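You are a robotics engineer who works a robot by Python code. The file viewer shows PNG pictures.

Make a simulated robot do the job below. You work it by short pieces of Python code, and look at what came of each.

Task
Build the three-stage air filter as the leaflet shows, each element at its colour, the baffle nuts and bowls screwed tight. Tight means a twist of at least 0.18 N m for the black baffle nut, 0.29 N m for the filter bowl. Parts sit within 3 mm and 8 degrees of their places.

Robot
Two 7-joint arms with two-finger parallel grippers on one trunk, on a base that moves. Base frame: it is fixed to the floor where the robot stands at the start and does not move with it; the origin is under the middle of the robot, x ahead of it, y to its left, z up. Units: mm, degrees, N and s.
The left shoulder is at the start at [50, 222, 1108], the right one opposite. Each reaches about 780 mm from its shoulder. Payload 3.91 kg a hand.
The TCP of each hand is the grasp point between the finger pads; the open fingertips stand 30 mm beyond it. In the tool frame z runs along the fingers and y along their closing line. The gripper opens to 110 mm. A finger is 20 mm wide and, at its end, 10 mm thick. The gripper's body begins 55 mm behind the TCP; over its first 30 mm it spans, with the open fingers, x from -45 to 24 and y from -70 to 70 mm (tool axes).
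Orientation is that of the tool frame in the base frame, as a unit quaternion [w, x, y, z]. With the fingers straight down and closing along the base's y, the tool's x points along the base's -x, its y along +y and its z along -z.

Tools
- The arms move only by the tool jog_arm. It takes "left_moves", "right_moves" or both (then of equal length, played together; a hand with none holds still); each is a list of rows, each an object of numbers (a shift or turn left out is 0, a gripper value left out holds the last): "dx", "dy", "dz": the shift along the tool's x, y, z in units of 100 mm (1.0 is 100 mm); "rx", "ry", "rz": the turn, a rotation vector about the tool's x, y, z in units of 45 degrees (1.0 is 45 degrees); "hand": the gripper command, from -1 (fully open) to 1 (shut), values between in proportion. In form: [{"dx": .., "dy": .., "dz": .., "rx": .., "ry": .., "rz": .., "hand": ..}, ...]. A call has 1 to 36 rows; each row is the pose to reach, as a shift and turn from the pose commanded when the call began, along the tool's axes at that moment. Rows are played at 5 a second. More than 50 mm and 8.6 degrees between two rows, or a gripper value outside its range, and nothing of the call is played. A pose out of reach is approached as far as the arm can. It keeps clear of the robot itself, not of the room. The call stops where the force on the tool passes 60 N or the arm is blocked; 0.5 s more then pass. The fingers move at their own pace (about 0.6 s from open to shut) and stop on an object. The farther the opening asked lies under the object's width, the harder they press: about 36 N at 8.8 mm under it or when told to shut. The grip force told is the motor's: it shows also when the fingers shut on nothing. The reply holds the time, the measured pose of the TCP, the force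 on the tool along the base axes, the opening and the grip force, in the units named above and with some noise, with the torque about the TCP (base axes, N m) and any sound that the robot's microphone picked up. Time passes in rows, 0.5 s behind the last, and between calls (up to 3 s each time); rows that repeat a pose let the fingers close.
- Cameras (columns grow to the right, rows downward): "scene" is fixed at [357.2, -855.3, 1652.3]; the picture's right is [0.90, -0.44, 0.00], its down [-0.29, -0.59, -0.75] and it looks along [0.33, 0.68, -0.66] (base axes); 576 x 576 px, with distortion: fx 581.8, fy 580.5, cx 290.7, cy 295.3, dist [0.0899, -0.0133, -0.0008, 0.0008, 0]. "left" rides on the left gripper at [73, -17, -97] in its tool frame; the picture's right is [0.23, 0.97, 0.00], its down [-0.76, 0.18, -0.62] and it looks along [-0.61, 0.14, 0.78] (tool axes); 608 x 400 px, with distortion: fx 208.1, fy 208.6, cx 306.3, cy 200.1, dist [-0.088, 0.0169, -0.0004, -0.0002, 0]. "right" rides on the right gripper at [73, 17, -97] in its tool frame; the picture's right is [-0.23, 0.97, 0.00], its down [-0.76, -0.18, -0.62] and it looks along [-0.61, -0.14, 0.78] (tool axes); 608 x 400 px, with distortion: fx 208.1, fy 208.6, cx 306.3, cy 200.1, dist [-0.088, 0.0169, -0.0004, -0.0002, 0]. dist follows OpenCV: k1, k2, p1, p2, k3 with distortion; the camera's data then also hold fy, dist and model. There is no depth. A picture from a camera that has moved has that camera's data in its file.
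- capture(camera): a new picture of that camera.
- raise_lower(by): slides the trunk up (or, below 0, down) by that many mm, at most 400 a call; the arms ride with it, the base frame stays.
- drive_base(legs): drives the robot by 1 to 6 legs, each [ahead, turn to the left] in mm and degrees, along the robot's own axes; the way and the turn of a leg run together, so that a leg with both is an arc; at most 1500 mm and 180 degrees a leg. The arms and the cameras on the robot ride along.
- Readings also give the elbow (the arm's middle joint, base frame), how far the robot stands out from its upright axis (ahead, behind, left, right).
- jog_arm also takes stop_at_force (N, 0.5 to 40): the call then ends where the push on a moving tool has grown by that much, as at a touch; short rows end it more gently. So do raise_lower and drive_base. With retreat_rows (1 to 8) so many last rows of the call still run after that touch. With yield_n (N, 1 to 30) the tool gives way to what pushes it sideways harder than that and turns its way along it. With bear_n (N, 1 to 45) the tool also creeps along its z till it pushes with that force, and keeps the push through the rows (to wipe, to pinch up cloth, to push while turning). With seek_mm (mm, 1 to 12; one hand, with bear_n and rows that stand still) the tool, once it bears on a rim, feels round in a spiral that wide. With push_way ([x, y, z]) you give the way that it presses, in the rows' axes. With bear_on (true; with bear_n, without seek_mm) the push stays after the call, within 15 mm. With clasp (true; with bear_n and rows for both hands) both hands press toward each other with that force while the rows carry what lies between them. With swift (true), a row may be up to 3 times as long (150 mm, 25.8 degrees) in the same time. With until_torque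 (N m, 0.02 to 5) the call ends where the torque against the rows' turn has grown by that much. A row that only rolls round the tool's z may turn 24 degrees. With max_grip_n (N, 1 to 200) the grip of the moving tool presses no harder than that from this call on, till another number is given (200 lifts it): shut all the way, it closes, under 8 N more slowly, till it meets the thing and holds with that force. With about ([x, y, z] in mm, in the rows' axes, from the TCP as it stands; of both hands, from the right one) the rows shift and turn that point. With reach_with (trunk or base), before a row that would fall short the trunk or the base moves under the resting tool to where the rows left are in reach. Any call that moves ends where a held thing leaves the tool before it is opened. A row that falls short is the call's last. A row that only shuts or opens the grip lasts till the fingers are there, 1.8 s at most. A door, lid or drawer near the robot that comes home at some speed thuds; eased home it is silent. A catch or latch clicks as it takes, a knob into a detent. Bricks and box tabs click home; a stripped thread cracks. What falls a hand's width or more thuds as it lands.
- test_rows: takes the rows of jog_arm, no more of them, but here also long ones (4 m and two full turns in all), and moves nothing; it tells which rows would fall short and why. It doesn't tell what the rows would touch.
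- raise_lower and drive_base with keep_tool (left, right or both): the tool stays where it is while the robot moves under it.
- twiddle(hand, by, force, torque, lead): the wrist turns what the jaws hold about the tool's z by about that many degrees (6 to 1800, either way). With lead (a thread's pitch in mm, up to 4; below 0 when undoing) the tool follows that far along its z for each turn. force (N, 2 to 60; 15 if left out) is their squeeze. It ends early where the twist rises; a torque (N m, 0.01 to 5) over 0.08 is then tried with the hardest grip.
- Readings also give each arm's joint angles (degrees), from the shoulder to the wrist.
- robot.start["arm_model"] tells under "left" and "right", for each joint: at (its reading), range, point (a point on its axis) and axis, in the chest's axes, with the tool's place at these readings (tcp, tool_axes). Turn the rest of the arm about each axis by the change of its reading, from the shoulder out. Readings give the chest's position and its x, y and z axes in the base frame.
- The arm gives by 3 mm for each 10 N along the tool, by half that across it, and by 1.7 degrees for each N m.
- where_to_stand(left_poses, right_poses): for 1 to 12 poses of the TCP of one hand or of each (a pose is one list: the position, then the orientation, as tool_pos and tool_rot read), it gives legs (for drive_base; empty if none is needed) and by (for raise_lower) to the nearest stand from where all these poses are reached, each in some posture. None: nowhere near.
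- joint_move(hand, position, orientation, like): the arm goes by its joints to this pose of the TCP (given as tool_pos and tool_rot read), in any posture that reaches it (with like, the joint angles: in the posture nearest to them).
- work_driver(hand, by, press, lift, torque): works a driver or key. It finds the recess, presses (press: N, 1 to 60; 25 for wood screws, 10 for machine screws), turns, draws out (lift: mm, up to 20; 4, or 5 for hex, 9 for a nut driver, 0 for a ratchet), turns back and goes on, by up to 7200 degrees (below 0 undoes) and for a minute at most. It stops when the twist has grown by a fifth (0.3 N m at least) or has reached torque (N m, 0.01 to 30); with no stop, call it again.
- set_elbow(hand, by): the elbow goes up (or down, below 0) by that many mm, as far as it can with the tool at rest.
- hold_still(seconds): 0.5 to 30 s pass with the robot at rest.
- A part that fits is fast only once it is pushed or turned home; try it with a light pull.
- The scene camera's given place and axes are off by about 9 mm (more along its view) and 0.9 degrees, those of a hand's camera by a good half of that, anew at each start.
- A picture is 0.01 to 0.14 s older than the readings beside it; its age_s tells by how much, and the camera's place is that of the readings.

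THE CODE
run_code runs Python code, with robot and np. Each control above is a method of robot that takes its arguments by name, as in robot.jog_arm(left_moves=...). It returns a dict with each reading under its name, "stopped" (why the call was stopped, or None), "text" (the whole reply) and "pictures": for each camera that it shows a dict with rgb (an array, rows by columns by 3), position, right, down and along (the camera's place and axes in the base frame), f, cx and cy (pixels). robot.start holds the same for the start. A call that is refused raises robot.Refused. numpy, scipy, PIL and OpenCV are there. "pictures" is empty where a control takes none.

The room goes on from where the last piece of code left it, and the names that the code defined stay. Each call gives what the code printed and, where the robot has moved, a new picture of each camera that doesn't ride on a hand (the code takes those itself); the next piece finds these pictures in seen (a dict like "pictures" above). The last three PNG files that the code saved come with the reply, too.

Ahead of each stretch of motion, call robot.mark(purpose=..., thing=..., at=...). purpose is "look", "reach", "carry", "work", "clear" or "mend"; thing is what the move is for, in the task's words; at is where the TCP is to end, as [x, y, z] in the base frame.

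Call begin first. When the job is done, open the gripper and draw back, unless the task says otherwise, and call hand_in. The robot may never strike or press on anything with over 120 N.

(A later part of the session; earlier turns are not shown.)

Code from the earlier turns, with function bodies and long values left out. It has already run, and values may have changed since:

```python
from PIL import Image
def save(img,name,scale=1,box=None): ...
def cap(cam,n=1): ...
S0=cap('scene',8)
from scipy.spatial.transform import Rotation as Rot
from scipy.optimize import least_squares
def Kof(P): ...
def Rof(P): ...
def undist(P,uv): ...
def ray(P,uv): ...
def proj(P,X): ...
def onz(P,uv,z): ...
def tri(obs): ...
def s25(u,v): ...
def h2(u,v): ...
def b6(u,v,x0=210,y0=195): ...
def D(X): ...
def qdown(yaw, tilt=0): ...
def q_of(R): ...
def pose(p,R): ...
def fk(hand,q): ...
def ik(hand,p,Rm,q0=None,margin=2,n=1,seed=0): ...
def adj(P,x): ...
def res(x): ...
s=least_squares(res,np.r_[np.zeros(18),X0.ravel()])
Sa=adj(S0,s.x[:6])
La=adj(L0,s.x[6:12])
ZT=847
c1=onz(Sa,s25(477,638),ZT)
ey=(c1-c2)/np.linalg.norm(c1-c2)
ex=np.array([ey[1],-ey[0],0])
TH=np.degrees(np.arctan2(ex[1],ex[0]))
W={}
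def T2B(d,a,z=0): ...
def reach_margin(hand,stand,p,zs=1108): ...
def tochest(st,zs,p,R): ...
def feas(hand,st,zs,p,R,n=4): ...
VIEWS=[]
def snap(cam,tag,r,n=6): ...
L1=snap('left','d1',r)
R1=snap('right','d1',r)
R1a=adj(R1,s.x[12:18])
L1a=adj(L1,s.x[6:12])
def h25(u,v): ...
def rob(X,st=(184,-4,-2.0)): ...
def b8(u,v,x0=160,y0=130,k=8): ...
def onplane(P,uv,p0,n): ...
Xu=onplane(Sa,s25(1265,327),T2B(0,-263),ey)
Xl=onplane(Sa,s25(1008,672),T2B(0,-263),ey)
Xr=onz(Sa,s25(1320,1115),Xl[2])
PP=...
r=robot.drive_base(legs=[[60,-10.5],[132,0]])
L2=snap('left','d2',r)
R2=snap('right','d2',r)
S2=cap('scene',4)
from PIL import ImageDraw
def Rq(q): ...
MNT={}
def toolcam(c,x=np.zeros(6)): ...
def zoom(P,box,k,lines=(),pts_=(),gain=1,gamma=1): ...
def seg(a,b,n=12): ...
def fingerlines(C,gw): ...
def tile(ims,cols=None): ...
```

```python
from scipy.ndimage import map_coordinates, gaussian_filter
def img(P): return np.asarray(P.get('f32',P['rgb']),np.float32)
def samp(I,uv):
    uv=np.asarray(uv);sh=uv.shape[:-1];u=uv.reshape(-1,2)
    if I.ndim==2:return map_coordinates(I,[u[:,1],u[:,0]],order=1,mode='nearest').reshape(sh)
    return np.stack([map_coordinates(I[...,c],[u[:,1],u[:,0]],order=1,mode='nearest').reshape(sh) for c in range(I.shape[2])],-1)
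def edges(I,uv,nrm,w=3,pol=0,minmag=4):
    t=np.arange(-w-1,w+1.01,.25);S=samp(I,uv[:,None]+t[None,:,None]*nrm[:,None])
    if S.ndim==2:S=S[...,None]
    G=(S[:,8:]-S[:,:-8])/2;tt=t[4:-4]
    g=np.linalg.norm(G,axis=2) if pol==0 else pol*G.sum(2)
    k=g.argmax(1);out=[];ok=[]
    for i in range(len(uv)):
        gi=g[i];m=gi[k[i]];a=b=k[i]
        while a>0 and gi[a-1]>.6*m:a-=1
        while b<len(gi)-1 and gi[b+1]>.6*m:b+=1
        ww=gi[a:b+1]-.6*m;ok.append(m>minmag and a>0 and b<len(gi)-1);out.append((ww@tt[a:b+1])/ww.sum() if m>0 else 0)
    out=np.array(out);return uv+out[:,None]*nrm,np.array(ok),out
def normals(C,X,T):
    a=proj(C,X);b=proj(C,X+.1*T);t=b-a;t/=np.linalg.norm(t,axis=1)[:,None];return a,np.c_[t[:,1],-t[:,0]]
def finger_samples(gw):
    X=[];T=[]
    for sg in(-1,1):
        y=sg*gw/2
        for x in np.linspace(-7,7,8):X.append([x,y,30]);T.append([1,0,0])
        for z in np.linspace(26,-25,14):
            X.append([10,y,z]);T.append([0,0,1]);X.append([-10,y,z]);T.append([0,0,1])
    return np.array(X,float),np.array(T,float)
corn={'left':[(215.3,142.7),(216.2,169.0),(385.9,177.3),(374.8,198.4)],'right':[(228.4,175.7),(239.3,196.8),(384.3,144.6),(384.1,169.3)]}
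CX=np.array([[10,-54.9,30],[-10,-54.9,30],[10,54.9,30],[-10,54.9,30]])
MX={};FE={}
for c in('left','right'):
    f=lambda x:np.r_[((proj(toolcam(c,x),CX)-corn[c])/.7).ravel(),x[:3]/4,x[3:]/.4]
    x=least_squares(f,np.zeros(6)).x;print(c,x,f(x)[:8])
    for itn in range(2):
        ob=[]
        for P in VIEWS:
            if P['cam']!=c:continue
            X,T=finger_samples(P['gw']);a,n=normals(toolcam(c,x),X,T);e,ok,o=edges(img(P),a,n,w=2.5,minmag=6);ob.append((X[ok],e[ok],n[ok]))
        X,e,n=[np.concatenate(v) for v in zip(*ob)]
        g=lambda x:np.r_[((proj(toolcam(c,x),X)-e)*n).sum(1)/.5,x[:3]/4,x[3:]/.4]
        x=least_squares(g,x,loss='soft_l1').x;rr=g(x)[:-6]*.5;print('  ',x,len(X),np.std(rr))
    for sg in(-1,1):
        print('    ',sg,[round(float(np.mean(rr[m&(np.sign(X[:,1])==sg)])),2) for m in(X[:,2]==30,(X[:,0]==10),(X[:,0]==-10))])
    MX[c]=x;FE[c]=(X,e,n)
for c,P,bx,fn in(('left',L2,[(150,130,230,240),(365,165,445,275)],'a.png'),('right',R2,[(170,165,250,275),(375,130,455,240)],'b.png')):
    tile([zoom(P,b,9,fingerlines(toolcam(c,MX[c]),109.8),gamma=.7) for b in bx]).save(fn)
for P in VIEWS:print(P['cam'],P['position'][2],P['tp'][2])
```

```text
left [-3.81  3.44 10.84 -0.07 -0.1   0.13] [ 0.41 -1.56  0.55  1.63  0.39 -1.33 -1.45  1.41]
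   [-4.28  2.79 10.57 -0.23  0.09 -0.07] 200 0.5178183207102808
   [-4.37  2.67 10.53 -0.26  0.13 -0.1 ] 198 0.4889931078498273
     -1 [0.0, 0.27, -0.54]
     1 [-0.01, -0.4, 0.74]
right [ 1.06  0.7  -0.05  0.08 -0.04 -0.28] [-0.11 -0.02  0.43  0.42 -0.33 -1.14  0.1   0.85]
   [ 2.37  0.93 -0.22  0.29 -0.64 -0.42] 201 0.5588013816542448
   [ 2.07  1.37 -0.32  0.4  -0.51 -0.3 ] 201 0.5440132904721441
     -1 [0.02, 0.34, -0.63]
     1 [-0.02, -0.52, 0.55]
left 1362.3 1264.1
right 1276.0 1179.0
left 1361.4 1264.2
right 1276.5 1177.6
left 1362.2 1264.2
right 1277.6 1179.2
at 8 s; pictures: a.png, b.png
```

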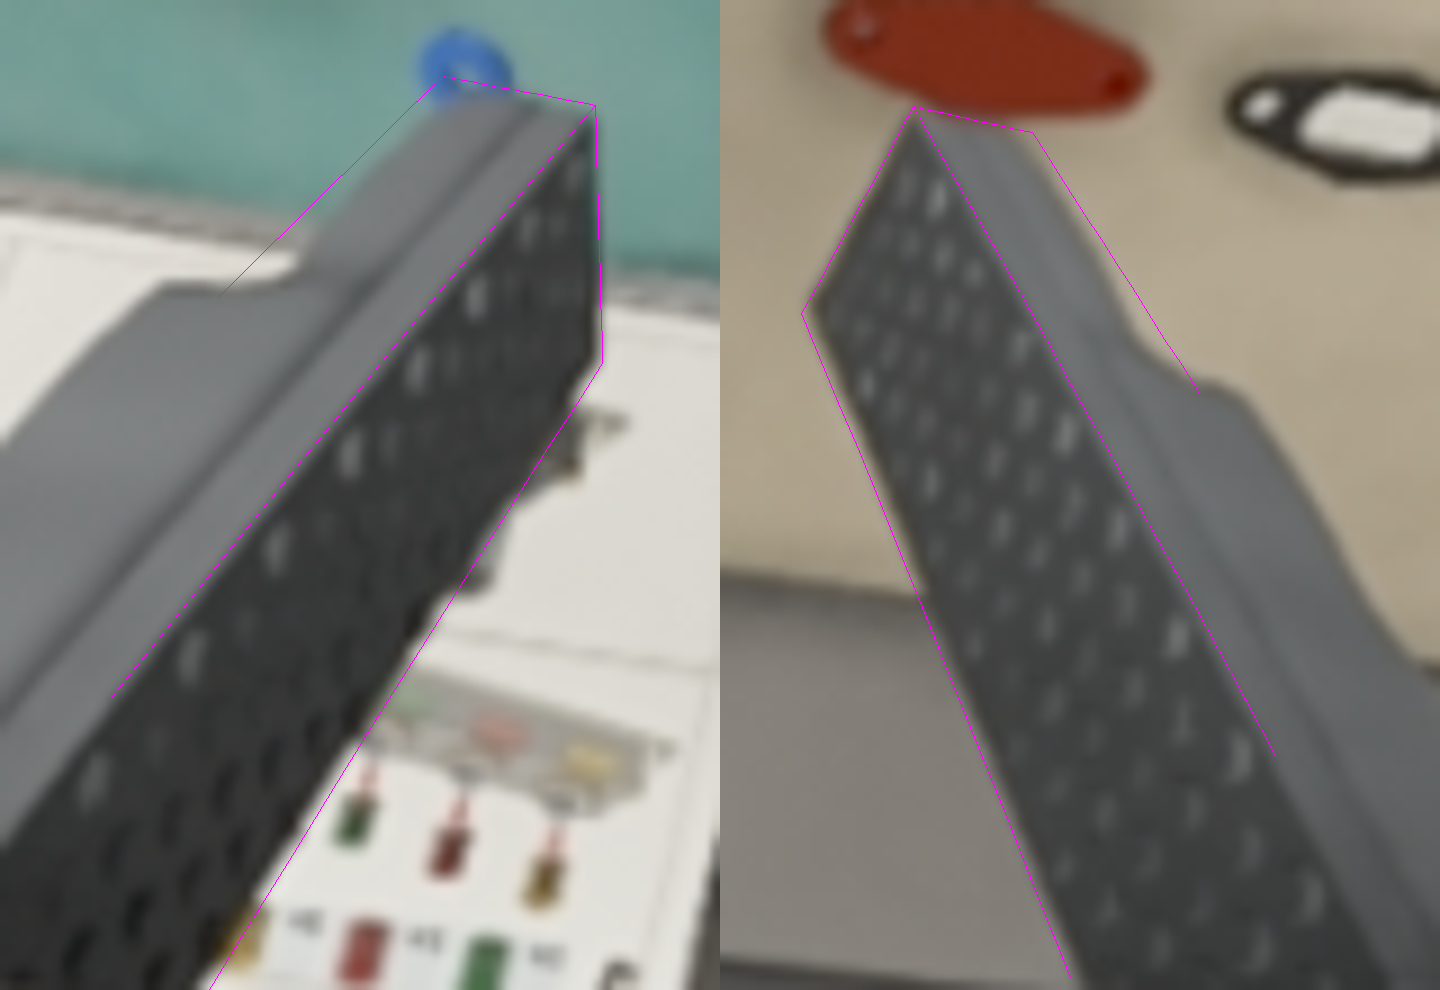

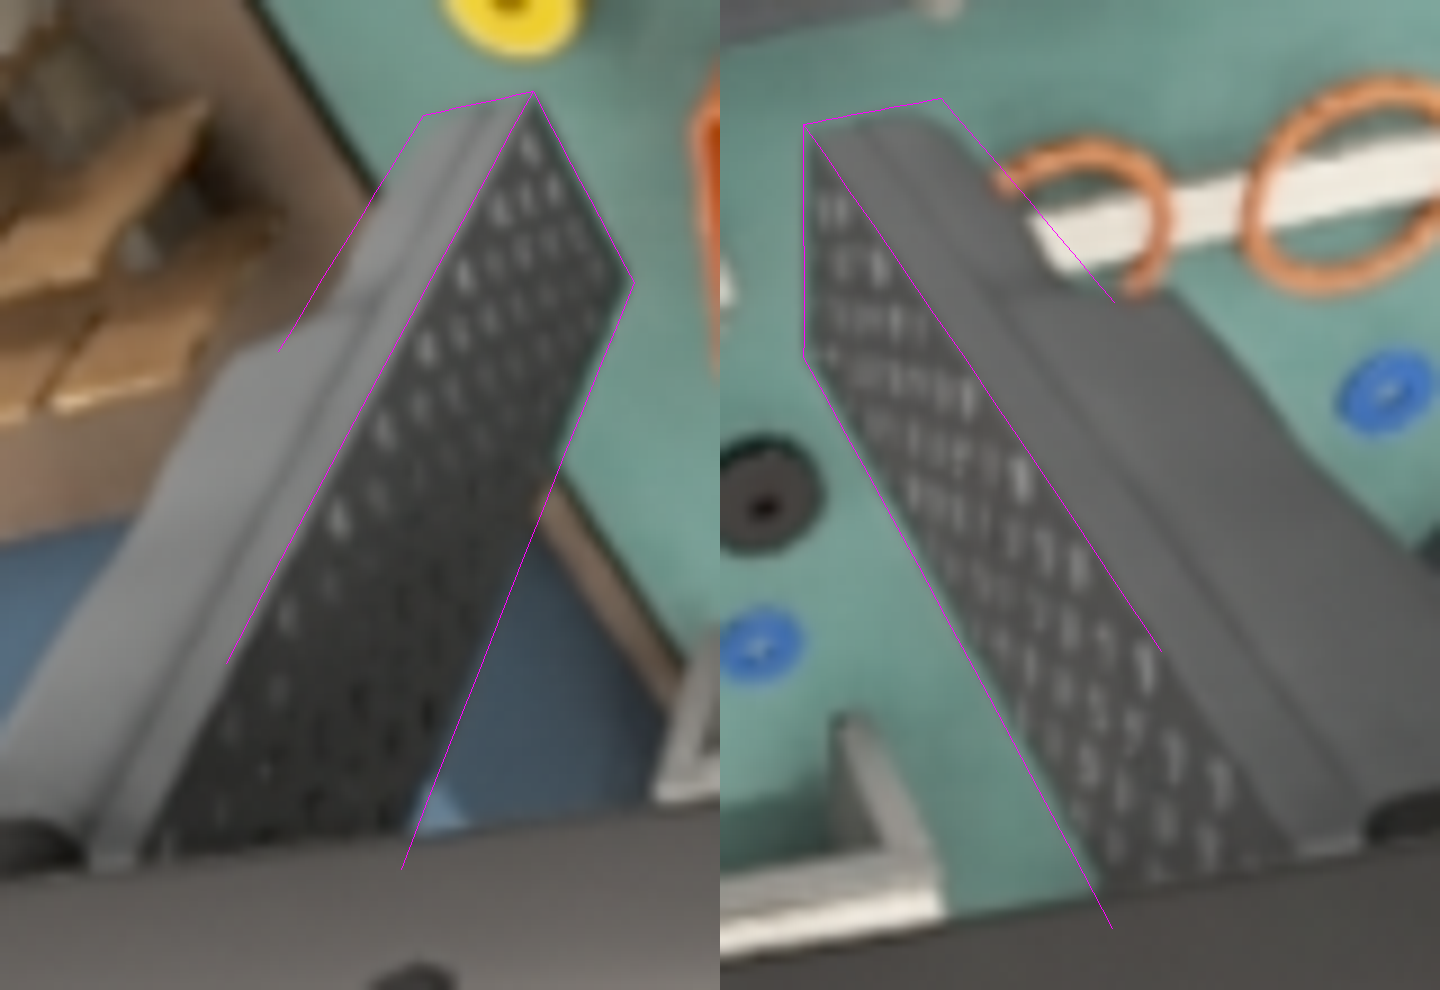

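```python
SX=s.x[:6].copy()
S0['cam']='scene';S0['tag']='s0'
def toolpose(P):
    # mean of the tool reading and the one implied by the camera's place
    p,M=MNT[P['cam']];R1_=Rq(P['tq']);R2_=Rot.from_matrix(Rof(P).T@M)
    R=R1_*Rot.from_rotvec(.5*(R1_.inv()*R2_).as_rotvec())
    t=.5*(P['tp']+P['position']-R.apply(p+MOFF[P['cam']]));return t,R
MOFF={'left':np.array([.2,.4,-.6]),'right':np.array([.2,-.4,-.6])}
for P in VIEWS:P['T']=toolpose(P);P['dx']=np.zeros(6)
def worldcam(P,mx=None,dx=None,sx=None):
    if P['cam']=='scene':return adj(P,SX if sx is None else sx)
    C=toolcam(P['cam'],MX[P['cam']] if mx is None else mx);t,R=P['T'];dx=P['dx'] if dx is None else dx
    Rm=(Rot.from_rotvec(np.radians(dx[3:]))*R).as_matrix()
    Q=dict(P);Q['position']=t+dx[:3]+Rm@C['position']
    for k in('right','down','along'):Q[k]=Rm@C[k]
    return Q
def rect(C,c,half,res=.25):
    g=np.arange(-half,half+1e-6,res);xx,yy=np.meshgrid(g,g)
    uv=proj(C,np.c_[xx.ravel()+c[0],yy.ravel()+c[1],np.full(xx.size,c[2])]).reshape(*xx.shape,2)
    return samp(img(C),uv),xx,yy
def circfit(x,y,w=None):
    A=np.c_[2*x,2*y,np.ones(len(x))];b=x*x+y*y;k=np.ones(len(x),bool)
    for i in range(4):
        p=np.linalg.lstsq(A[k],b[k],rcond=None)[0];r_=np.sqrt(p[2]+p[0]**2+p[1]**2);e=np.hypot(x-p[0],y-p[1])-r_
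        k=np.abs(e)<max(2.2*1.48*np.median(np.abs(e[k])),.08)
    return p[:2],r_,np.std(e[k]),k.mean()
def f_ring(C,c,r0=27,w=7):
    c=np.array(c,float)
    for itn in range(3):
        th=np.radians(np.arange(0,360,5));t=np.arange(-w,w+.01,.25);rr=r0+t
        X=np.stack([c[0]+np.cos(th)[:,None]*rr,c[1]+np.sin(th)[:,None]*rr,np.full((len(th),len(t)),c[2])],-1)
        S=samp(img(C),proj(C,X.reshape(-1,3)).reshape(len(th),-1,2));o=S[...,0]-.5*(S[...,1]+S[...,2])
        m=o.max(1);b=np.maximum(o[:,:3].mean(1),o[:,-3:].mean(1));ok=(m>25)&(m-b>20)
        if ok.sum()<25:return None
        ww=np.clip(o-(.5*(m+b))[:,None],0,None)[ok];ri=(ww@rr)/ww.sum(1)
        p,r0,sd,fr=circfit(ri*np.cos(th[ok]),ri*np.sin(th[ok]));c[:2]+=p
    return c,r0,sd,ok.mean()
def f_blob(C,c,rad,kind):
    c=np.array(c,float)
    for itn in range(4):
        S,xx,yy=rect(C,c,rad,rad/24);d=np.hypot(xx,yy)
        if kind=='blue':v=S[...,2]-S[...,1]
        else:v=-S.max(2)
        bg=np.median(v[(d>.85*rad)&(d<=rad)]);pk=np.percentile(v[d<.7*rad],97)
        if pk-bg<8:return None
        wv=np.clip((v-bg)/(pk-bg),0,1)
        if kind=='blue':wv=np.where(d<.45*rad,1,np.clip((wv-.25)*2,0,1))
        else:wv=np.clip((wv-.3)/.4,0,1)
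        wv*=d<.95*rad;c[:2]+=[(wv*xx).sum()/wv.sum(),(wv*yy).sum()/wv.sum()]
    return c,np.sqrt(wv.sum()*(rad/24)**2/np.pi),pk-bg,1
FEAT={'ringY':(T2B(237,-59,857),'ring',0),'ringR':(T2B(236,-137,857),'ring',0),'ringG':(T2B(235,-211,857),'ring',0),
'w1':(T2B(308,-113,849),'blue',19),'w2':(T2B(357,-290,849),'blue',19),'w3':(T2B(372,-383,849),'blue',19),
'sw1':(T2B(228,-314,857),'dark',9),'sw2':(T2B(425,-178,857),'dark',9),'sw3':(T2B(543,-75,857),'dark',9),
'red':(np.array([593,-251,887.]),'dark',10),'yel':(np.array([614,-445,888.]),'dark',10),'green':(T2B(468,-88,889),'dark',10),
'nutA':(np.array([549,-407,859.]),'dark',10),'nutB':(np.array([552,-305,859.]),'dark',10),'nutC':(np.array([833,-154,859.]),'dark',10)}
for k,o in{'h1':[(Sa,b6(264,952)),(L1a,h25(444,184)),(R1a,h25(804,432))],'h2':[(Sa,b6(516,898)),(R1a,h25(806,500)),(adj(R2,s.x[12:18]),h25(878,337))],'h3':[(L1a,h25(770,305)),(R1a,h25(1121,415)),(adj(L2,s.x[6:12]),h25(933,62))],'h4':[(L1a,h25(741,378)),(adj(L2,s.x[6:12]),h25(899,177)),(La,b8(891,526,150,130,7))]}.items():
    X,e=tri(o);print(k,X,e);FEAT[k]=(X,'dark',7)
ims=[]
for P in [S0]+VIEWS:
    C=worldcam(P)
    for k,(X,kind,rad) in FEAT.items():
        S,_,_=rect(C,X,36 if kind=='ring' else 24,(36 if kind=='ring' else 24)/38);ims.append(Image.fromarray(S.astype(np.uint8)))
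tile(ims,len(FEAT)).save('a.png');print(list(FEAT))
```

```text
h1 [ 599.68 -165.44  859.37] [1.3, 1.9, 2.9]
h2 [ 679.72 -180.99  861.85] [3.1, 1.2, 2.4]
h3 [652.87 131.43 864.65] [2.4, 5.8, 3.7]
h4 [730.52 118.52 863.97] [0.5, 2.0, 1.7]
['ringY', 'ringR', 'ringG', 'w1', 'w2', 'w3', 'sw1', 'sw2', 'sw3', 'red', 'yel', 'green', 'nutA', 'nutB', 'nutC', 'h1', 'h2', 'h3', 'h4']
at 8 s; pictures: a.png
```

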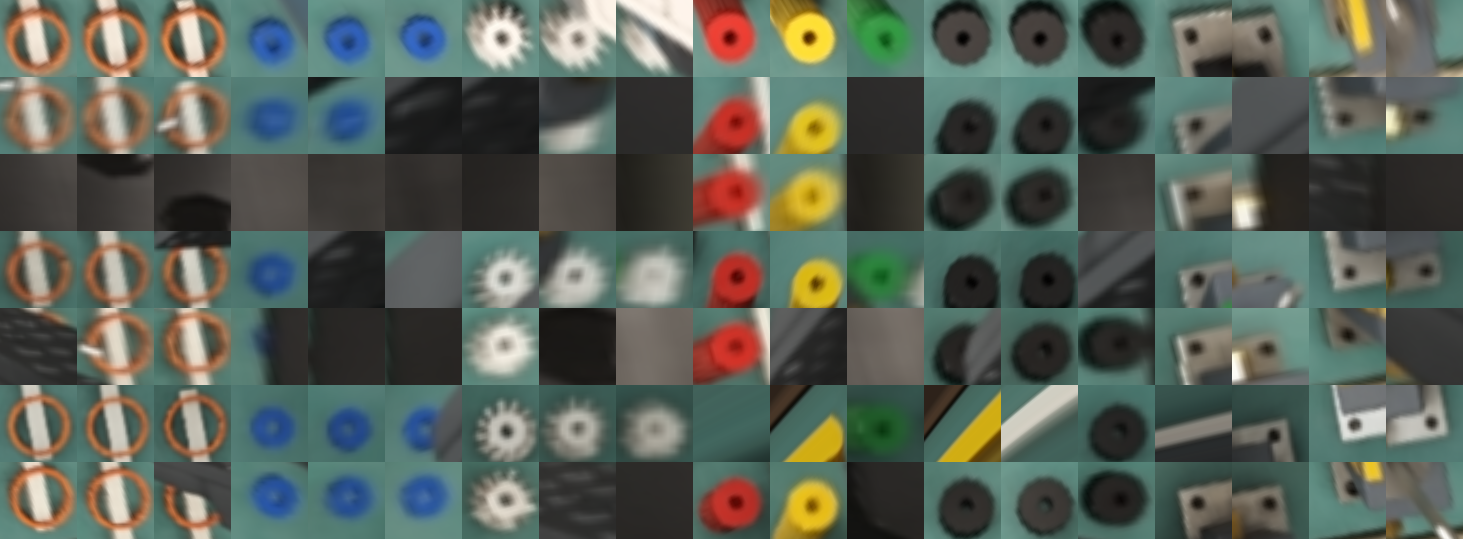

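```python
vis=[ 'ringY ringR ringG w1 w2 w3 sw1 sw2 red yel green nutA nutB nutC h1 h2','ringY ringR ringG w1 w2 red yel nutA nutB h1 h3','red yel nutA nutB h1','ringY ringR ringG w1 sw1 sw2 red yel green nutA nutB h3 h4','ringR ringG sw1 red nutB h1 h2 h3','ringY ringR ringG w1 w2 sw1 sw2 sw3 green nutC h3 h4','ringY ringR w1 w2 w3 sw1 red yel nutC h1 h2']
PT={k:v[0].copy() for k,v in FEAT.items()}
def extract(P,keys,verbose=False):
    C=worldcam(P);P.setdefault('obs',{})
    for k in keys:
        _,kind,rad=FEAT[k];o=f_ring(C,PT[k]) if kind=='ring' else f_blob(C,PT[k],rad,kind)
        if o is None:print('miss',P['tag'],k);continue
        P['obs'][k]=proj(C,o[0])
        if verbose:print(P['tag'],P['cam'],k,o[0]-PT[k],np.round(o[1:],2))
PADW=[9.6]
def BA(verbose=True,sigpx=.2):
    global SX
    V=[P for P in VIEWS if P.get('obs')];keys=[k for k in PT if any(k in P['obs'] for P in V+[S0])]
    n0=19;n1=n0+6*len(V)
    def unpack(x):return x[:6],{'left':x[6:12],'right':x[12:18]},x[18],x[n0:n1].reshape(-1,6),dict(zip(keys,x[n1:].reshape(-1,3)))
    def rs(x,split=False):
        sx,mx,pw,dx,X=unpack(x);out=[]
        for i,P in enumerate([S0]+V):
            C=worldcam(P,sx=sx) if i==0 else worldcam(P,mx[P['cam']],dx[i-1]);ks=list(P['obs'])
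            Xs=np.array([X[k] for k in ks]);dist=np.linalg.norm(Xs-C['position'],axis=1)
            sg=np.hypot(sigpx,.15*C['f']/dist)
            out.append(((proj(C,Xs)-np.array([P['obs'][k] for k in ks]))/sg[:,None]).ravel())
        if split:return out
        for c in('left','right'):
            Xf,e,n=FE[c];Xf=Xf.copy();m=np.abs(Xf[:,0])==10;Xf[m,0]*=pw/10
            out.append(((proj(toolcam(c,mx[c]),Xf)-e)*n).sum(1)/1.0)
        out+=[sx/[8,8,8,.7,.7,.7],mx['left']/[6,6,6,.5,.5,.5],mx['right']/[6,6,6,.5,.5,.5],(dx/[.5,.5,.5,.08,.08,.08]).ravel()]
        for grp in GROUPS:
            g=[k for k in grp if k in X];z=np.array([X[k][2] for k in g])
            if len(g)>1:out.append((z-z.mean())/.15)
        return np.concatenate(out)
    x0=np.r_[SX,MX['left'],MX['right'],PADW[0],np.concatenate([P['dx'] for P in V]),np.concatenate([PT[k] for k in keys])]
    so=least_squares(rs,x0,loss='soft_l1',x_scale='jac');sx,mx,pw,dx,X=unpack(so.x)
    SX=sx;MX.update(mx);PADW[0]=pw
    for P,d in zip(V,dx):P['dx']=d
    PT.update(X);sd=np.sqrt(np.diag(np.linalg.inv(so.jac.T@so.jac)))
    if verbose:
        print('scene',sx,'\nleft',mx['left'],sd[6:12],'\nright',mx['right'],sd[12:18],'pad',pw)
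        for P,o in zip([S0]+V,rs(so.x,True)):print(P['tag'],P['cam'],P.get('dx'),'rms %.2f'%np.sqrt(np.mean(o**2)),[k for k,e in zip(P['obs'],np.abs(o.reshape(-1,2)).max(1)) if e>2.5])
        for k,sdk in zip(keys,sd[n1:].reshape(-1,3)):print(k,PT[k],sdk,D(PT[k]))
GROUPS=[['ringY','ringR','ringG'],['w1','w2','w3'],['sw1','sw2','sw3'],['red','yel','green'],['nutA','nutB','nutC'],['h1','h2','h3','h4'],['bY','bR','bG'],['tY','tR','tG']]
for P,v in zip([S0]+VIEWS,vis):extract(P,v.split())
BA(False)
for P,v in zip([S0]+VIEWS,vis):extract(P,v.split(),P is S0 or P is L2)
BA()
```

```text
miss start yel
miss d1 yel
miss d1 ringG
s0 scene ringY [ 0.   -0.04  0.  ] [25.67  0.21  1.  ]
s0 scene ringR [-0.08 -0.04  0.  ] [25.7   0.07  1.  ]
s0 scene ringG [ 0.01 -0.05  0.  ] [25.81  0.14  1.  ]
s0 scene w1 [ 0.05 -0.09  0.  ] [12.9 81.5  1. ]
s0 scene w2 [-0.08 -0.06  0.  ] [13.09 89.06  1.  ]
s0 scene w3 [0.04 0.05 0.  ] [13.14 94.12  1.  ]
s0 scene sw1 [ 0.03 -0.06  0.  ] [  3.93 162.41   1.  ]
s0 scene sw2 [0.08 0.24 0.  ] [  3.96 114.98   1.  ]
s0 scene red [-0.15  0.    0.  ] [  4.21 145.97   1.  ]
s0 scene yel [ 0.1 -0.   0. ] [  3.92 172.6    1.  ]
s0 scene green [ 0.17 -0.12  0.  ] [ 4.33 61.87  1.  ]
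s0 scene nutA [-0.09 -0.18  0.  ] [ 4.01 71.93  1.  ]
s0 scene nutB [0.01 0.16 0.  ] [ 3.9  66.97  1.  ]
s0 scene nutC [-0.55  0.21  0.  ] [ 3.84 33.94  1.  ]
s0 scene h1 [ 0.09 -0.09  0.  ] [  4.17 109.98   1.  ]
s0 scene h2 [0.19 0.19 0.  ] [ 4.09 96.66  1.  ]
miss start ringY
miss start ringR
d2 left ringY [-0.11  0.07  0.  ] [25.84  0.08  1.  ]
d2 left ringR [-0.05  0.04  0.  ] [25.92  0.05  1.  ]
d2 left ringG [-0.1   0.02  0.  ] [25.89  0.08  1.  ]
d2 left w1 [0.07 0.03 0.  ] [13.04 68.74  1.  ]
d2 left w2 [0.14 0.1  0.  ] [13.04 65.4   1.  ]
d2 left sw1 [-0.1   0.28  0.  ] [  3.9 141.    1. ]
d2 left sw2 [ 0.23 -0.12  0.  ] [ 4.   81.11  1.  ]
d2 left sw3 [-0.05  0.02  0.  ] [ 4.02 34.95  1.  ]
d2 left green [-0.9   0.07  0.  ] [ 4.76 30.48  1.  ]
d2 left nutC [ 0.95 -1.32  0.  ] [ 3.49 19.7   1.  ]
d2 left h3 [-0.08  0.16  0.  ] [  3.92 150.68   1.  ]
d2 left h4 [0.13 0.02 0.  ] [  3.72 134.7    1.  ]
scene [ 3.89  6.03 -5.31 -0.32  1.37  0.28] 
left [-4.42  3.36 10.47 -0.09  0.1   0.12] [0.18 0.25 0.26 0.07 0.1  0.1 ] 
right [ 1.94  0.52 -0.57  0.24 -0.41 -0.61] [0.22 0.27 0.33 0.08 0.11 0.1 ] pad 9.52291539814017
s0 scene None rms 0.34 []
start left [-0.05  0.21 -0.07  0.05  0.02  0.05] rms 0.33 []
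start right [-0.   -0.15  0.06 -0.03 -0.01 -0.04] rms 0.44 []
d1 left [ 0.04 -0.02  0.17 -0.01 -0.01 -0.03] rms 0.21 []
d1 right [-0.1   0.27 -0.03  0.03  0.02  0.04] rms 0.49 []
d2 left [ 0.01 -0.39 -0.11 -0.06 -0.01 -0.02] rms 0.72 ['nutC']
d2 right [ 0.09  0.03  0.   -0.01 -0.01  0.03] rms 0.31 []
ringY [816.75  84.09 857.07] [1.11 0.79 1.19] depth 238 along -59
ringR [802.49   8.87 857.07] [1.05 0.72 1.19] depth 238 along -135
ringG [788.88 -64.91 857.08] [1.02 0.72 1.19] depth 238 along -210
w1 [877.86  18.53 849.54] [1.22 0.83 1.25] depth 310 along -112
w2 [ 892.99 -163.95  849.54] [1.25 0.92 1.25] depth 358 along -289
w3 [ 889.99 -258.55  849.54] [1.35 1.04 1.26] depth 372 along -383
sw1 [ 764.41 -162.96  855.19] [0.97 0.75 1.21] depth 231 along -311
sw2 [980.24 -66.88 855.22] [1.46 0.99 1.22] depth 426 along -178
sw3 [1115.41   12.97  855.2 ] [2.12 1.3  1.23] depth 545 along -75
red [ 595.98 -248.97  886.42] [0.72 0.68 1.11] depth 81 along -426
yel [ 618.02 -441.19  886.44] [0.93 1.08 1.13] depth 138 along -612
green [1038.51   14.53  886.41] [1.68 1.05 1.13] depth 469 along -87
nutA [ 553.29 -402.85  858.04] [0.86 1.   1.16] depth 67 along -586
nutB [ 556.31 -301.66  858.1 ] [0.77 0.8  1.15] depth 52 along -485
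nutC [ 835.8  -152.45  858.11] [1.3  0.9  1.17] depth 300 along -288
h1 [ 602.89 -162.31  855.73] [0.76 0.6  1.14] depth 72 along -340
h2 [ 681.63 -177.02  855.75] [0.9  0.69 1.14] depth 153 along -340
h3 [657.78 132.71 855.75] [0.91 0.69 1.14] depth 73 along -40
h4 [736.28 117.9  855.73] [1.01 0.77 1.14] depth 153 along -40
at 8 s; pictures: none, as the robot has not moved
```

```python
def circ(c,r_,n=72):
    t=np.linspace(0,2*np.pi,n+1);return np.c_[c[0]+r_*np.cos(t),c[1]+r_*np.sin(t),np.full(n+1,c[2])]
for P in VIEWS:P['obs'].pop('nutC',None) if P is L2 else None
hc=np.mean([PT[k] for k in('h1','h2','h3','h4')],0);my=(PT['h3']+PT['h4']-PT['h1']-PT['h2']);my[2]=0;my/=np.linalg.norm(my);print(hc,my,D(hc))
wS,wL2,wR2,wL1,wR1=[worldcam(P) for P in(S0,L2,R2,L1,R1)]
for nm,o in{'bG':[(wS,b6(338,683)),(wR2,h25(966,291)),(wL2,h25(591,43)),(wL1,h25(485,268))],'bR':[(wS,b6(274,500)),(wR2,h25(1094,262)),(wL2,h25(724,70)),(wL1,h25(590,305))],'bY':[(wS,b6(216,340)),(wR2,h25(1223,234)),(wL2,h25(851,102)),(wL1,h25(690,341))],
 'tG':[(wS,b6(323,535)),(wR2,h25(1000,324)),(wL2,h25(562,34))],'tR':[(wS,b6(259,352)),(wR2,h25(1149,293)),(wL2,h25(718,65))],'tY':[(wS,b6(202,186)),(wR2,h25(1299,260)),(wL2,h25(868,101))]}.items():
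    X,e=tri(o);print(nm,X,e,D(X));PT[nm]=X
def ov(C,zt=None):
    ln=[]
    for k in'YRG':
        ln+=[proj(C,circ(PT['b'+k],23))]
    return ln
zoom(wR2,(335,45,535,145),7,ov(wR2),[proj(wR2,PT['t'+k]) for k in'YRG']).save('a.png')
zoom(wL2,(200,0,380,85),8,ov(wL2),[proj(wL2,PT['t'+k]) for k in'YRG']).save('b.png')
zoom(wS,(215,220,305,360),9,ov(wS),[proj(wS,PT['t'+k]) for k in'YRG']).save('c.png')
```

```text
[669.64 -22.18 855.74] [0.18 0.98 0.  ] depth 113 along -190
bG [ 652.96 -111.    904.49] [0.3, 0.2, 0.4, 0.4] depth 112 along -280
bR [669.1  -22.26 905.52] [1.0, 1.0, 0.3, 0.1] depth 112 along -190
bY [685.75  66.25 905.28] [1.0, 1.5, 0.6, 0.4] depth 112 along -100
tG [ 653.09 -110.44  966.89] [1.8, 1.6, 0.7] depth 112 along -280
tR [669.61 -21.39 968.32] [0.9, 1.1, 0.2] depth 113 along -189
tY [686.23  67.91 969.26] [0.9, 0.8, 0.5] depth 113 along -98
at 8 s; pictures: a.png, b.png, c.png
```

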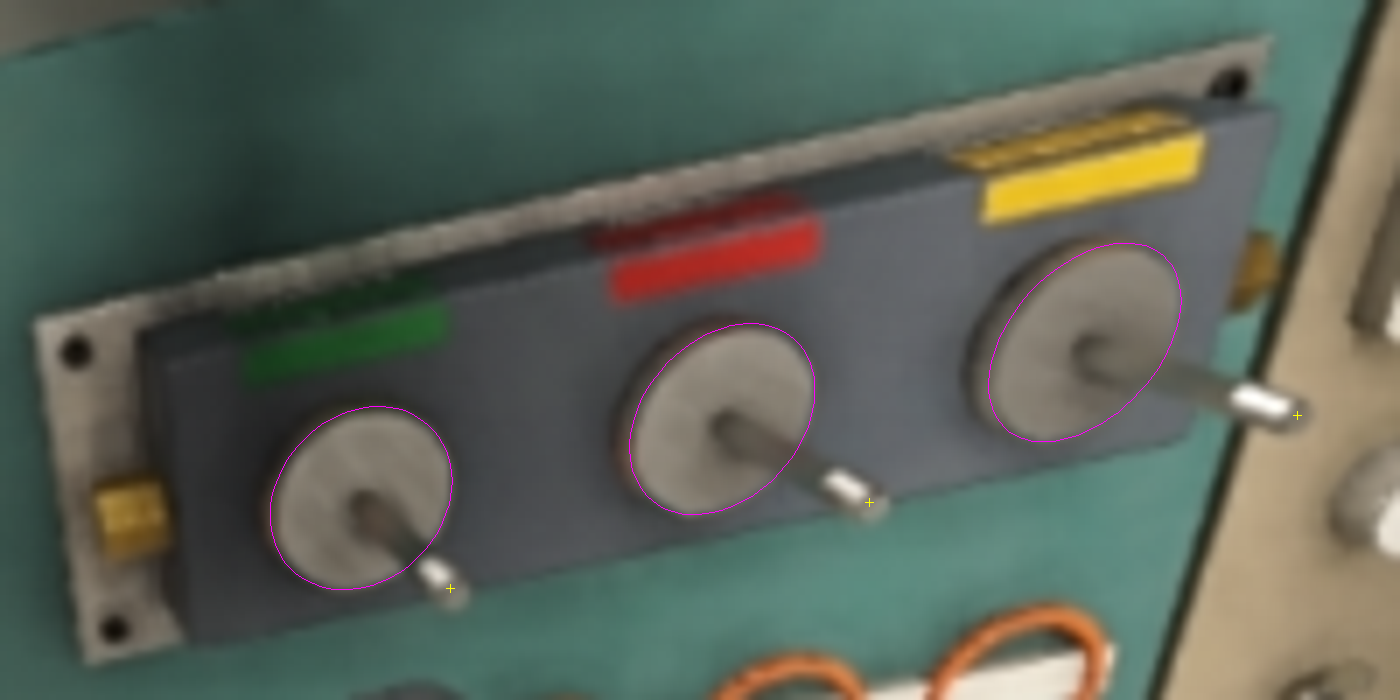

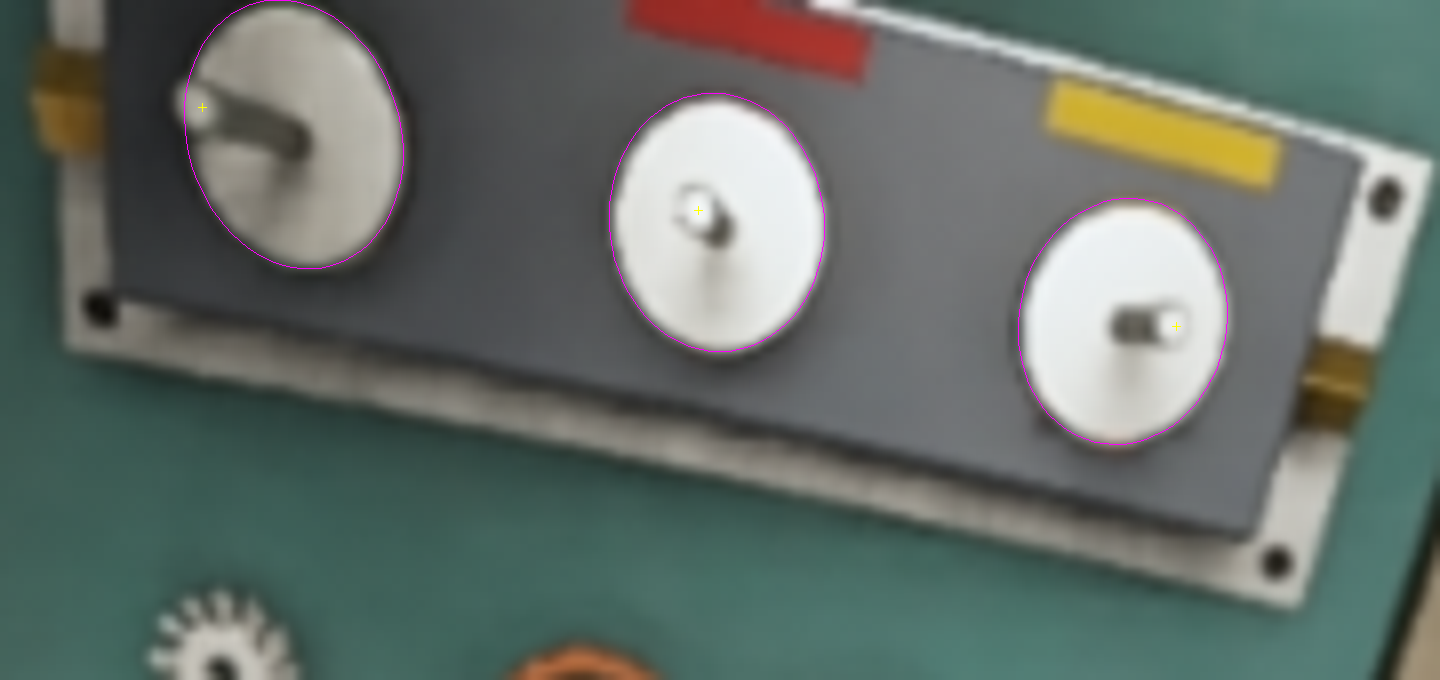

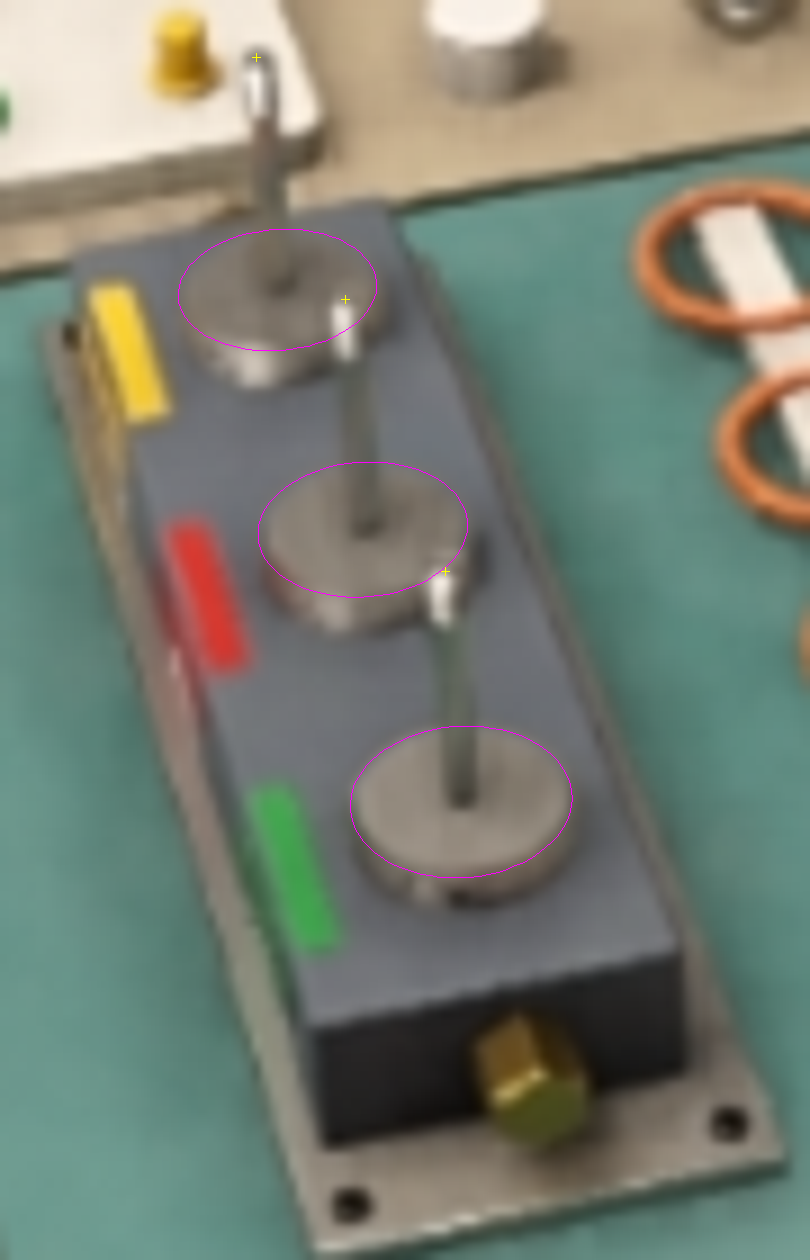

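```python
for k,sg in zip('YRG',(1,0,-1)):
    PT['b'+k]=np.array([*(hc+90*sg*my)[:2],905.1]);PT.pop('t'+k)
def z7(u,v):return b8(u,v,335,45,7)
def z8(u,v):return b8(u,v,200,0,8)
def z9(u,v):return b8(u,v,215,220,9)
for nm,o in{'labY':[(wR2,z7(1092,178)),(wL2,z8(1164,133)),(wS,z9(129,353))],'labG':[(wR2,z7(345,342)),(wS,z9(295,868))],'labR':[(wR2,z7(716,259)),(wS,z9(208,596))],
 'bowl1':[(wS,b6(893,301)),(wL2,h25(680,373)),(wL1,b8(455,597))],'bowl2':[(wS,b6(926,75)),(wL2,h25(807,455)),(wL1,b8(790,807))],'bowl3':[(wL2,h25(694,544)),(wL1,b8(487,965))],
 'leaf':[(wS,b6(1170,437)),(wR2,h25(997,577)),(wL2,h25(607,420))],'leafR':[(wS,s25(1320,1115)),(wL2,h25(163,352))],'leaffoot':[(wS,b6(1143,615)),(wR2,h25(971,525))]}.items():
    X,e=tri(o);print(nm,X,e,D(X));W[nm]=X
X=onz(wL2,h25(694,544),W['bowl1'][2]);print(X,D(X));W['bowl3']=X
def bowl_lines(C,c,r_=29,h=90):
    return [proj(C,circ([c[0],c[1],ZT+z],rr)) for z,rr in((0,31),(12,31),(h,r_))]
tile([zoom(wS,(335,200,385,295),10,bowl_lines(wS,W['bowl1'])+bowl_lines(wS,W['bowl2'])),zoom(wL2,(250,115,340,225),9,sum([bowl_lines(wL2,W['bowl%d'%i]) for i in(1,2,3)],[]),gamma=.7)]).save('a.png')

CMD={};GW={'left':110.,'right':110.};LAST={'r':r}
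def meas(r,h):return np.array(r[h+'_tool_pos']),Rq(r[h+'_tool_rot'])
for h,P in(('left',L2),('right',R2)):
    t,R=P['T'];CMD[h]=(t+P['dx'][:3],Rot.from_rotvec(np.radians(P['dx'][3:]))*R)
def dense(start,wps):
    # wps: (p,R,opening,blend)
    Ps=[start[0]]+[np.array(w[0],float) for w in wps];Rs=[start[1]]+[w[1] for w in wps];Gs=[start[2]]+[w[2] for w in wps]
    for i in range(1,len(Rs)):
        if Rs[i] is None:Rs[i]=Rs[i-1]
        if Gs[i] is None:Gs[i]=Gs[i-1]
    n=len(wps);Ls=[np.linalg.norm(Ps[i+1]-Ps[i]) for i in range(n)]
    def lin(u):
        i=min(int(u),n-1);f=u-i
        return Ps[i]+f*(Ps[i+1]-Ps[i]),Rs[i]*Rot.from_rotvec(f*(Rs[i].inv()*Rs[i+1]).as_rotvec()),Gs[i]+f*(Gs[i+1]-Gs[i])
    bl=[]
    for i in range(1,n):
        b=wps[i-1][3] if len(wps[i-1])>3 else 25
        bl.append((i,min(.5,b/max(Ls[i-1],1e-6)),min(.5,b/max(Ls[i],1e-6))))
    out=[]
    for u in np.linspace(0,n,n*60+1):
        o=lin(u)
        for i,a,b in bl:
            if a>0 and b>0 and i-a<u<i+b:
                t=.5*(u-(i-a))/a if u<i else .5+.5*(u-i)/b
                A,B,C_=lin(i-a),lin(i),lin(i+b)
                rv=(1-t)**2*(B[1].inv()*A[1]).as_rotvec()+t*t*(B[1].inv()*C_[1]).as_rotvec()
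                o=((1-t)**2*A[0]+2*t*(1-t)*B[0]+t*t*C_[0],B[1]*Rot.from_rotvec(rv),o[2])
        out.append(o)
    return out
def timed(dn,v=44,w=7.8,N=None):
    du=[max(np.linalg.norm(b[0]-a[0])/v,np.degrees((a[1].inv()*b[1]).magnitude())/w,1e-6) for a,b in zip(dn,dn[1:])]
    U=np.r_[0,np.cumsum(du)]
    prof=lambda n:np.array([min(1,.36*(i+1),.13+.3*(n-1-i)) for i in range(n)])
    n=2
    while prof(n).sum()<U[-1]:n+=1
    if N is not None and N>n:n=N
    us=np.cumsum(prof(n));us*=U[-1]/us[-1];out=[]
    for u in us:
        j=min(np.searchsorted(U,u,'right')-1,len(dn)-2);f=min(1,(u-U[j])/(U[j+1]-U[j]));a,b=dn[j],dn[j+1]
        out.append((a[0]+f*(b[0]-a[0]),a[1]*Rot.from_rotvec(f*(a[1].inv()*b[1]).as_rotvec()),a[2]+f*(b[2]-a[2])))
    return out
def plan(h,wps,v=44,w=7.8,N=None): return timed(dense((*CMD[h],GW[h]),wps),v,w,N)
def rows(h,traj,grip=True):
    p0,R0=CMD[h];out=[]
    for p,R,g in traj:
        d=R0.inv().apply(p-p0)/100;rv=np.degrees((R0.inv()*R).as_rotvec())/45
        o=dict(dx=d[0],dy=d[1],dz=d[2],rx=rv[0],ry=rv[1],rz=rv[2])
        if grip:o['hand']=np.clip(1-g/55,-1,1)
        out.append({k:float(x) for k,x in o.items()})
    return out
def short(r,h):
    p,R=meas(r,h);e=p-CMD[h][0];er=np.degrees((R*CMD[h][1].inv()).as_rotvec())
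    print(h,'t',r['t'],'pos',p,'err',e,er,'F',r[h+'_force'],'M',r[h+'_moment'],'w',r[h+'_grip_width'],r[h+'_grip_force'],'q',np.round(r[h+'_joint angles']).astype(int),'chest',r['chest position'],'stopped',r['stopped'])
    known=('t:','left_','right_','trunk travel','robot x','stands out','chest ')
    ex_=[l for l in r['text'].split('\n') if not l.startswith(known)]
    if ex_:print('  >>',' | '.join(ex_))
def play(trajs,**kw):
    n=max(len(t) for t in trajs.values());a={}
    for h,t in trajs.items():
        t=list(t)+[t[-1]]*(n-len(t));a[h+'_moves']=rows(h,t,grip=any(abs(x[2]-GW[h])>1e-6 for x in t))
    r=robot.jog_arm(**a,**kw);LAST['r']=r
    for h,t in trajs.items():
        CMD[h]=(t[-1][0],t[-1][1]);GW[h]=t[-1][2];short(r,h)
        if r['stopped'] or 'bear_n' in kw:CMD[h]=meas(r,h)
    return r
def test(trajs):
    n=max(len(t) for t in trajs.values())
    r=robot.test_rows(**{h+'_moves':rows(h,list(t)+[t[-1]]*(n-len(t))) for h,t in trajs.items()});print('test:',n,'rows;',r['text']);return r
def look(h,tag,n=6):
    P=snap(h,tag,LAST['r'],n);P['T']=toolpose(P);P['dx']=np.zeros(6);P['cmd']=CMD[h];return P
# clearance model
def boxpts(x,y,z,st=5):
    g=[np.linspace(a,b,max(2,int(abs(b-a)/st)+1)) for a,b in(x,y,z)];G=np.stack(np.meshgrid(*g,indexing='ij'),-1)
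    m=np.zeros(G.shape[:3],bool);m[[0,-1]]=1;m[:,[0,-1]]=1;m[:,:,[0,-1]]=1;return G[m]
def handpts(h,g):
    cy=-17 if h=='left' else 17;o={}
    o['fingers']=np.vstack([boxpts((-10,10),(sg*g/2,sg*(g/2+t)),z,4) for sg in(-1,1) for t,z in((10,(5,30)),(16,(-55,5)))])
    o['body']=np.vstack([boxpts((-25,25),(-73,73),(-125,-55)),boxpts((-46,-25),(-45,45),(-125,-70)),boxpts((-40,40),(-40,40),(-190,-125),8)])
    o['cam']=boxpts((64,108),(cy-24,cy+20) if h=='left' else (cy-20,cy+24),(-132,-86));return o
OBS={}
def cyl(c,r_,z1,z0=800):return('cyl',np.array(c[:2],float),r_,z0,z1)
def sdf(X,o):
    if o[0]=='cyl':
        a=np.linalg.norm(X[:,:2]-o[1],axis=1)-o[2];b=np.maximum(X[:,2]-o[4],o[3]-X[:,2])
        return np.minimum(np.maximum(a,b),0)+np.hypot(np.maximum(a,0),np.maximum(b,0))
    d=(X-c1)@ex;a=(X-c1)@ey;z=X[:,2]
    if o[0]=='leaf':
        q=np.stack([a+256,-700-a,o[1]-d,(o[1]+2-d)*np.sin(np.radians(60))+(z-925)*.5,z-1195],1)
    elif o[0]=='box':q=np.stack([o[1]-d,d-o[2],o[3]-a,a-o[4],z-o[5]],1)
    return np.minimum(q.max(1),0)+np.linalg.norm(np.maximum(q,0),axis=1)
def clear(h,traj,skip=(),top=4):
    out={}
    for p,R,g in traj:
        for part,X in handpts(h,max(g,0)).items():
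            Xw=p+R.apply(X)
            for k,o in OBS.items():
                if any(k.startswith(s_) for s_ in skip):continue
                out[(k,part)]=min(out.get((k,part),1e9),sdf(Xw,o).min())
    print('clear:',', '.join('%s/%s %.0f'%(*k,v) for k,v in sorted(out.items(),key=lambda t:t[1])[:top]))
for i in(1,2,3):
    OBS['bowl%d'%i]=cyl(W['bowl%d'%i],31,ZT+92);OBS['bowl%dd'%i]=cyl(W['bowl%d'%i],6,ZT+101)
for k in'YRG':OBS['stud'+k]=cyl(PT['b'+k],4,971);OBS['boss'+k]=cyl(PT['b'+k],23,905.5)
for k in('red','yel','green'):OBS[k]=cyl(PT[k],16,887)
for k in('nutA','nutB','nutC'):OBS[k]=cyl(PT[k],19,859)
for k in('sw1','sw2','sw3'):OBS[k]=cyl(PT[k],20,856)
for k in('ringY','ringR','ringG'):OBS[k]=cyl(PT[k],28.5,860)
OBS['leaf']=('leaf',392);OBS['mani']=('box',72,154,-325,-55,893);OBS['plate']=('box',62,164,-350,-30,856);OBS['tray']=('box',170,335,-625,-398,890);OBS['wall']=('box',612,900,-2000,2000,3000)
Rr=qdown(TH+50)
tL=plan('left',[([*PT['ringY'][:2],950],Rr,74)]);tR=plan('right',[(T2B(140,-590,1080),qdown(TH),None)],N=len(tL))
test({'left':tL,'right':tR});clear('left',tL+[(np.array([*PT['ringY'][:2],883]),Rr,74)]);clear('right',tR)
for k in('ringR','ringG'):clear('left',[(np.array([*PT[k][:2],883]),Rr,74)],skip=(k,))
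```

```text
labY [650.43  73.32 894.41] [0.2, 0.1, 0.2] depth 76 along -100
labG [ 617.57 -103.7   894.11] [0.4, 0.4] depth 76 along -280
labR [634.3  -14.7  893.67] [0.2, 0.2] depth 77 along -189
bowl1 [877.99 -63.81 943.25] [0.6, 0.7, 0.1] depth 325 along -193
bowl2 [958.95  48.19 941.45] [0.7, 0.8, 1.5] depth 384 along -68
bowl3 [1076.38  -67.62  939.8 ] [0.8, 0.8] depth 521 along -161
leaf [ 937.26 -142.73  921.7 ] [1.3, 3.0, 2.4] depth 398 along -260
leafR [ 860.42 -556.37  921.38] [0.6, 0.6] depth 397 along -681
leaffoot [ 934.13 -146.75  847.31] [1.0, 1.0] depth 395 along -265
[1073.67  -66.36  943.25] depth 518 along -160
test: 11 rows; every row is in reach
clear: ringY/fingers 9, ringR/fingers 20, plate/fingers 32, mani/fingers 43
clear: tray/fingers 161, yel/fingers 164, red/fingers 188, studG/fingers 189
clear: bowl1/body 0, ringG/fingers 19, bowl1/fingers 20, ringY/fingers 20
clear: bowl1/body 13, ringR/fingers 19, bowl1d/body 20, bowl1/fingers 28
at 8 s; pictures: scene, a.png
```

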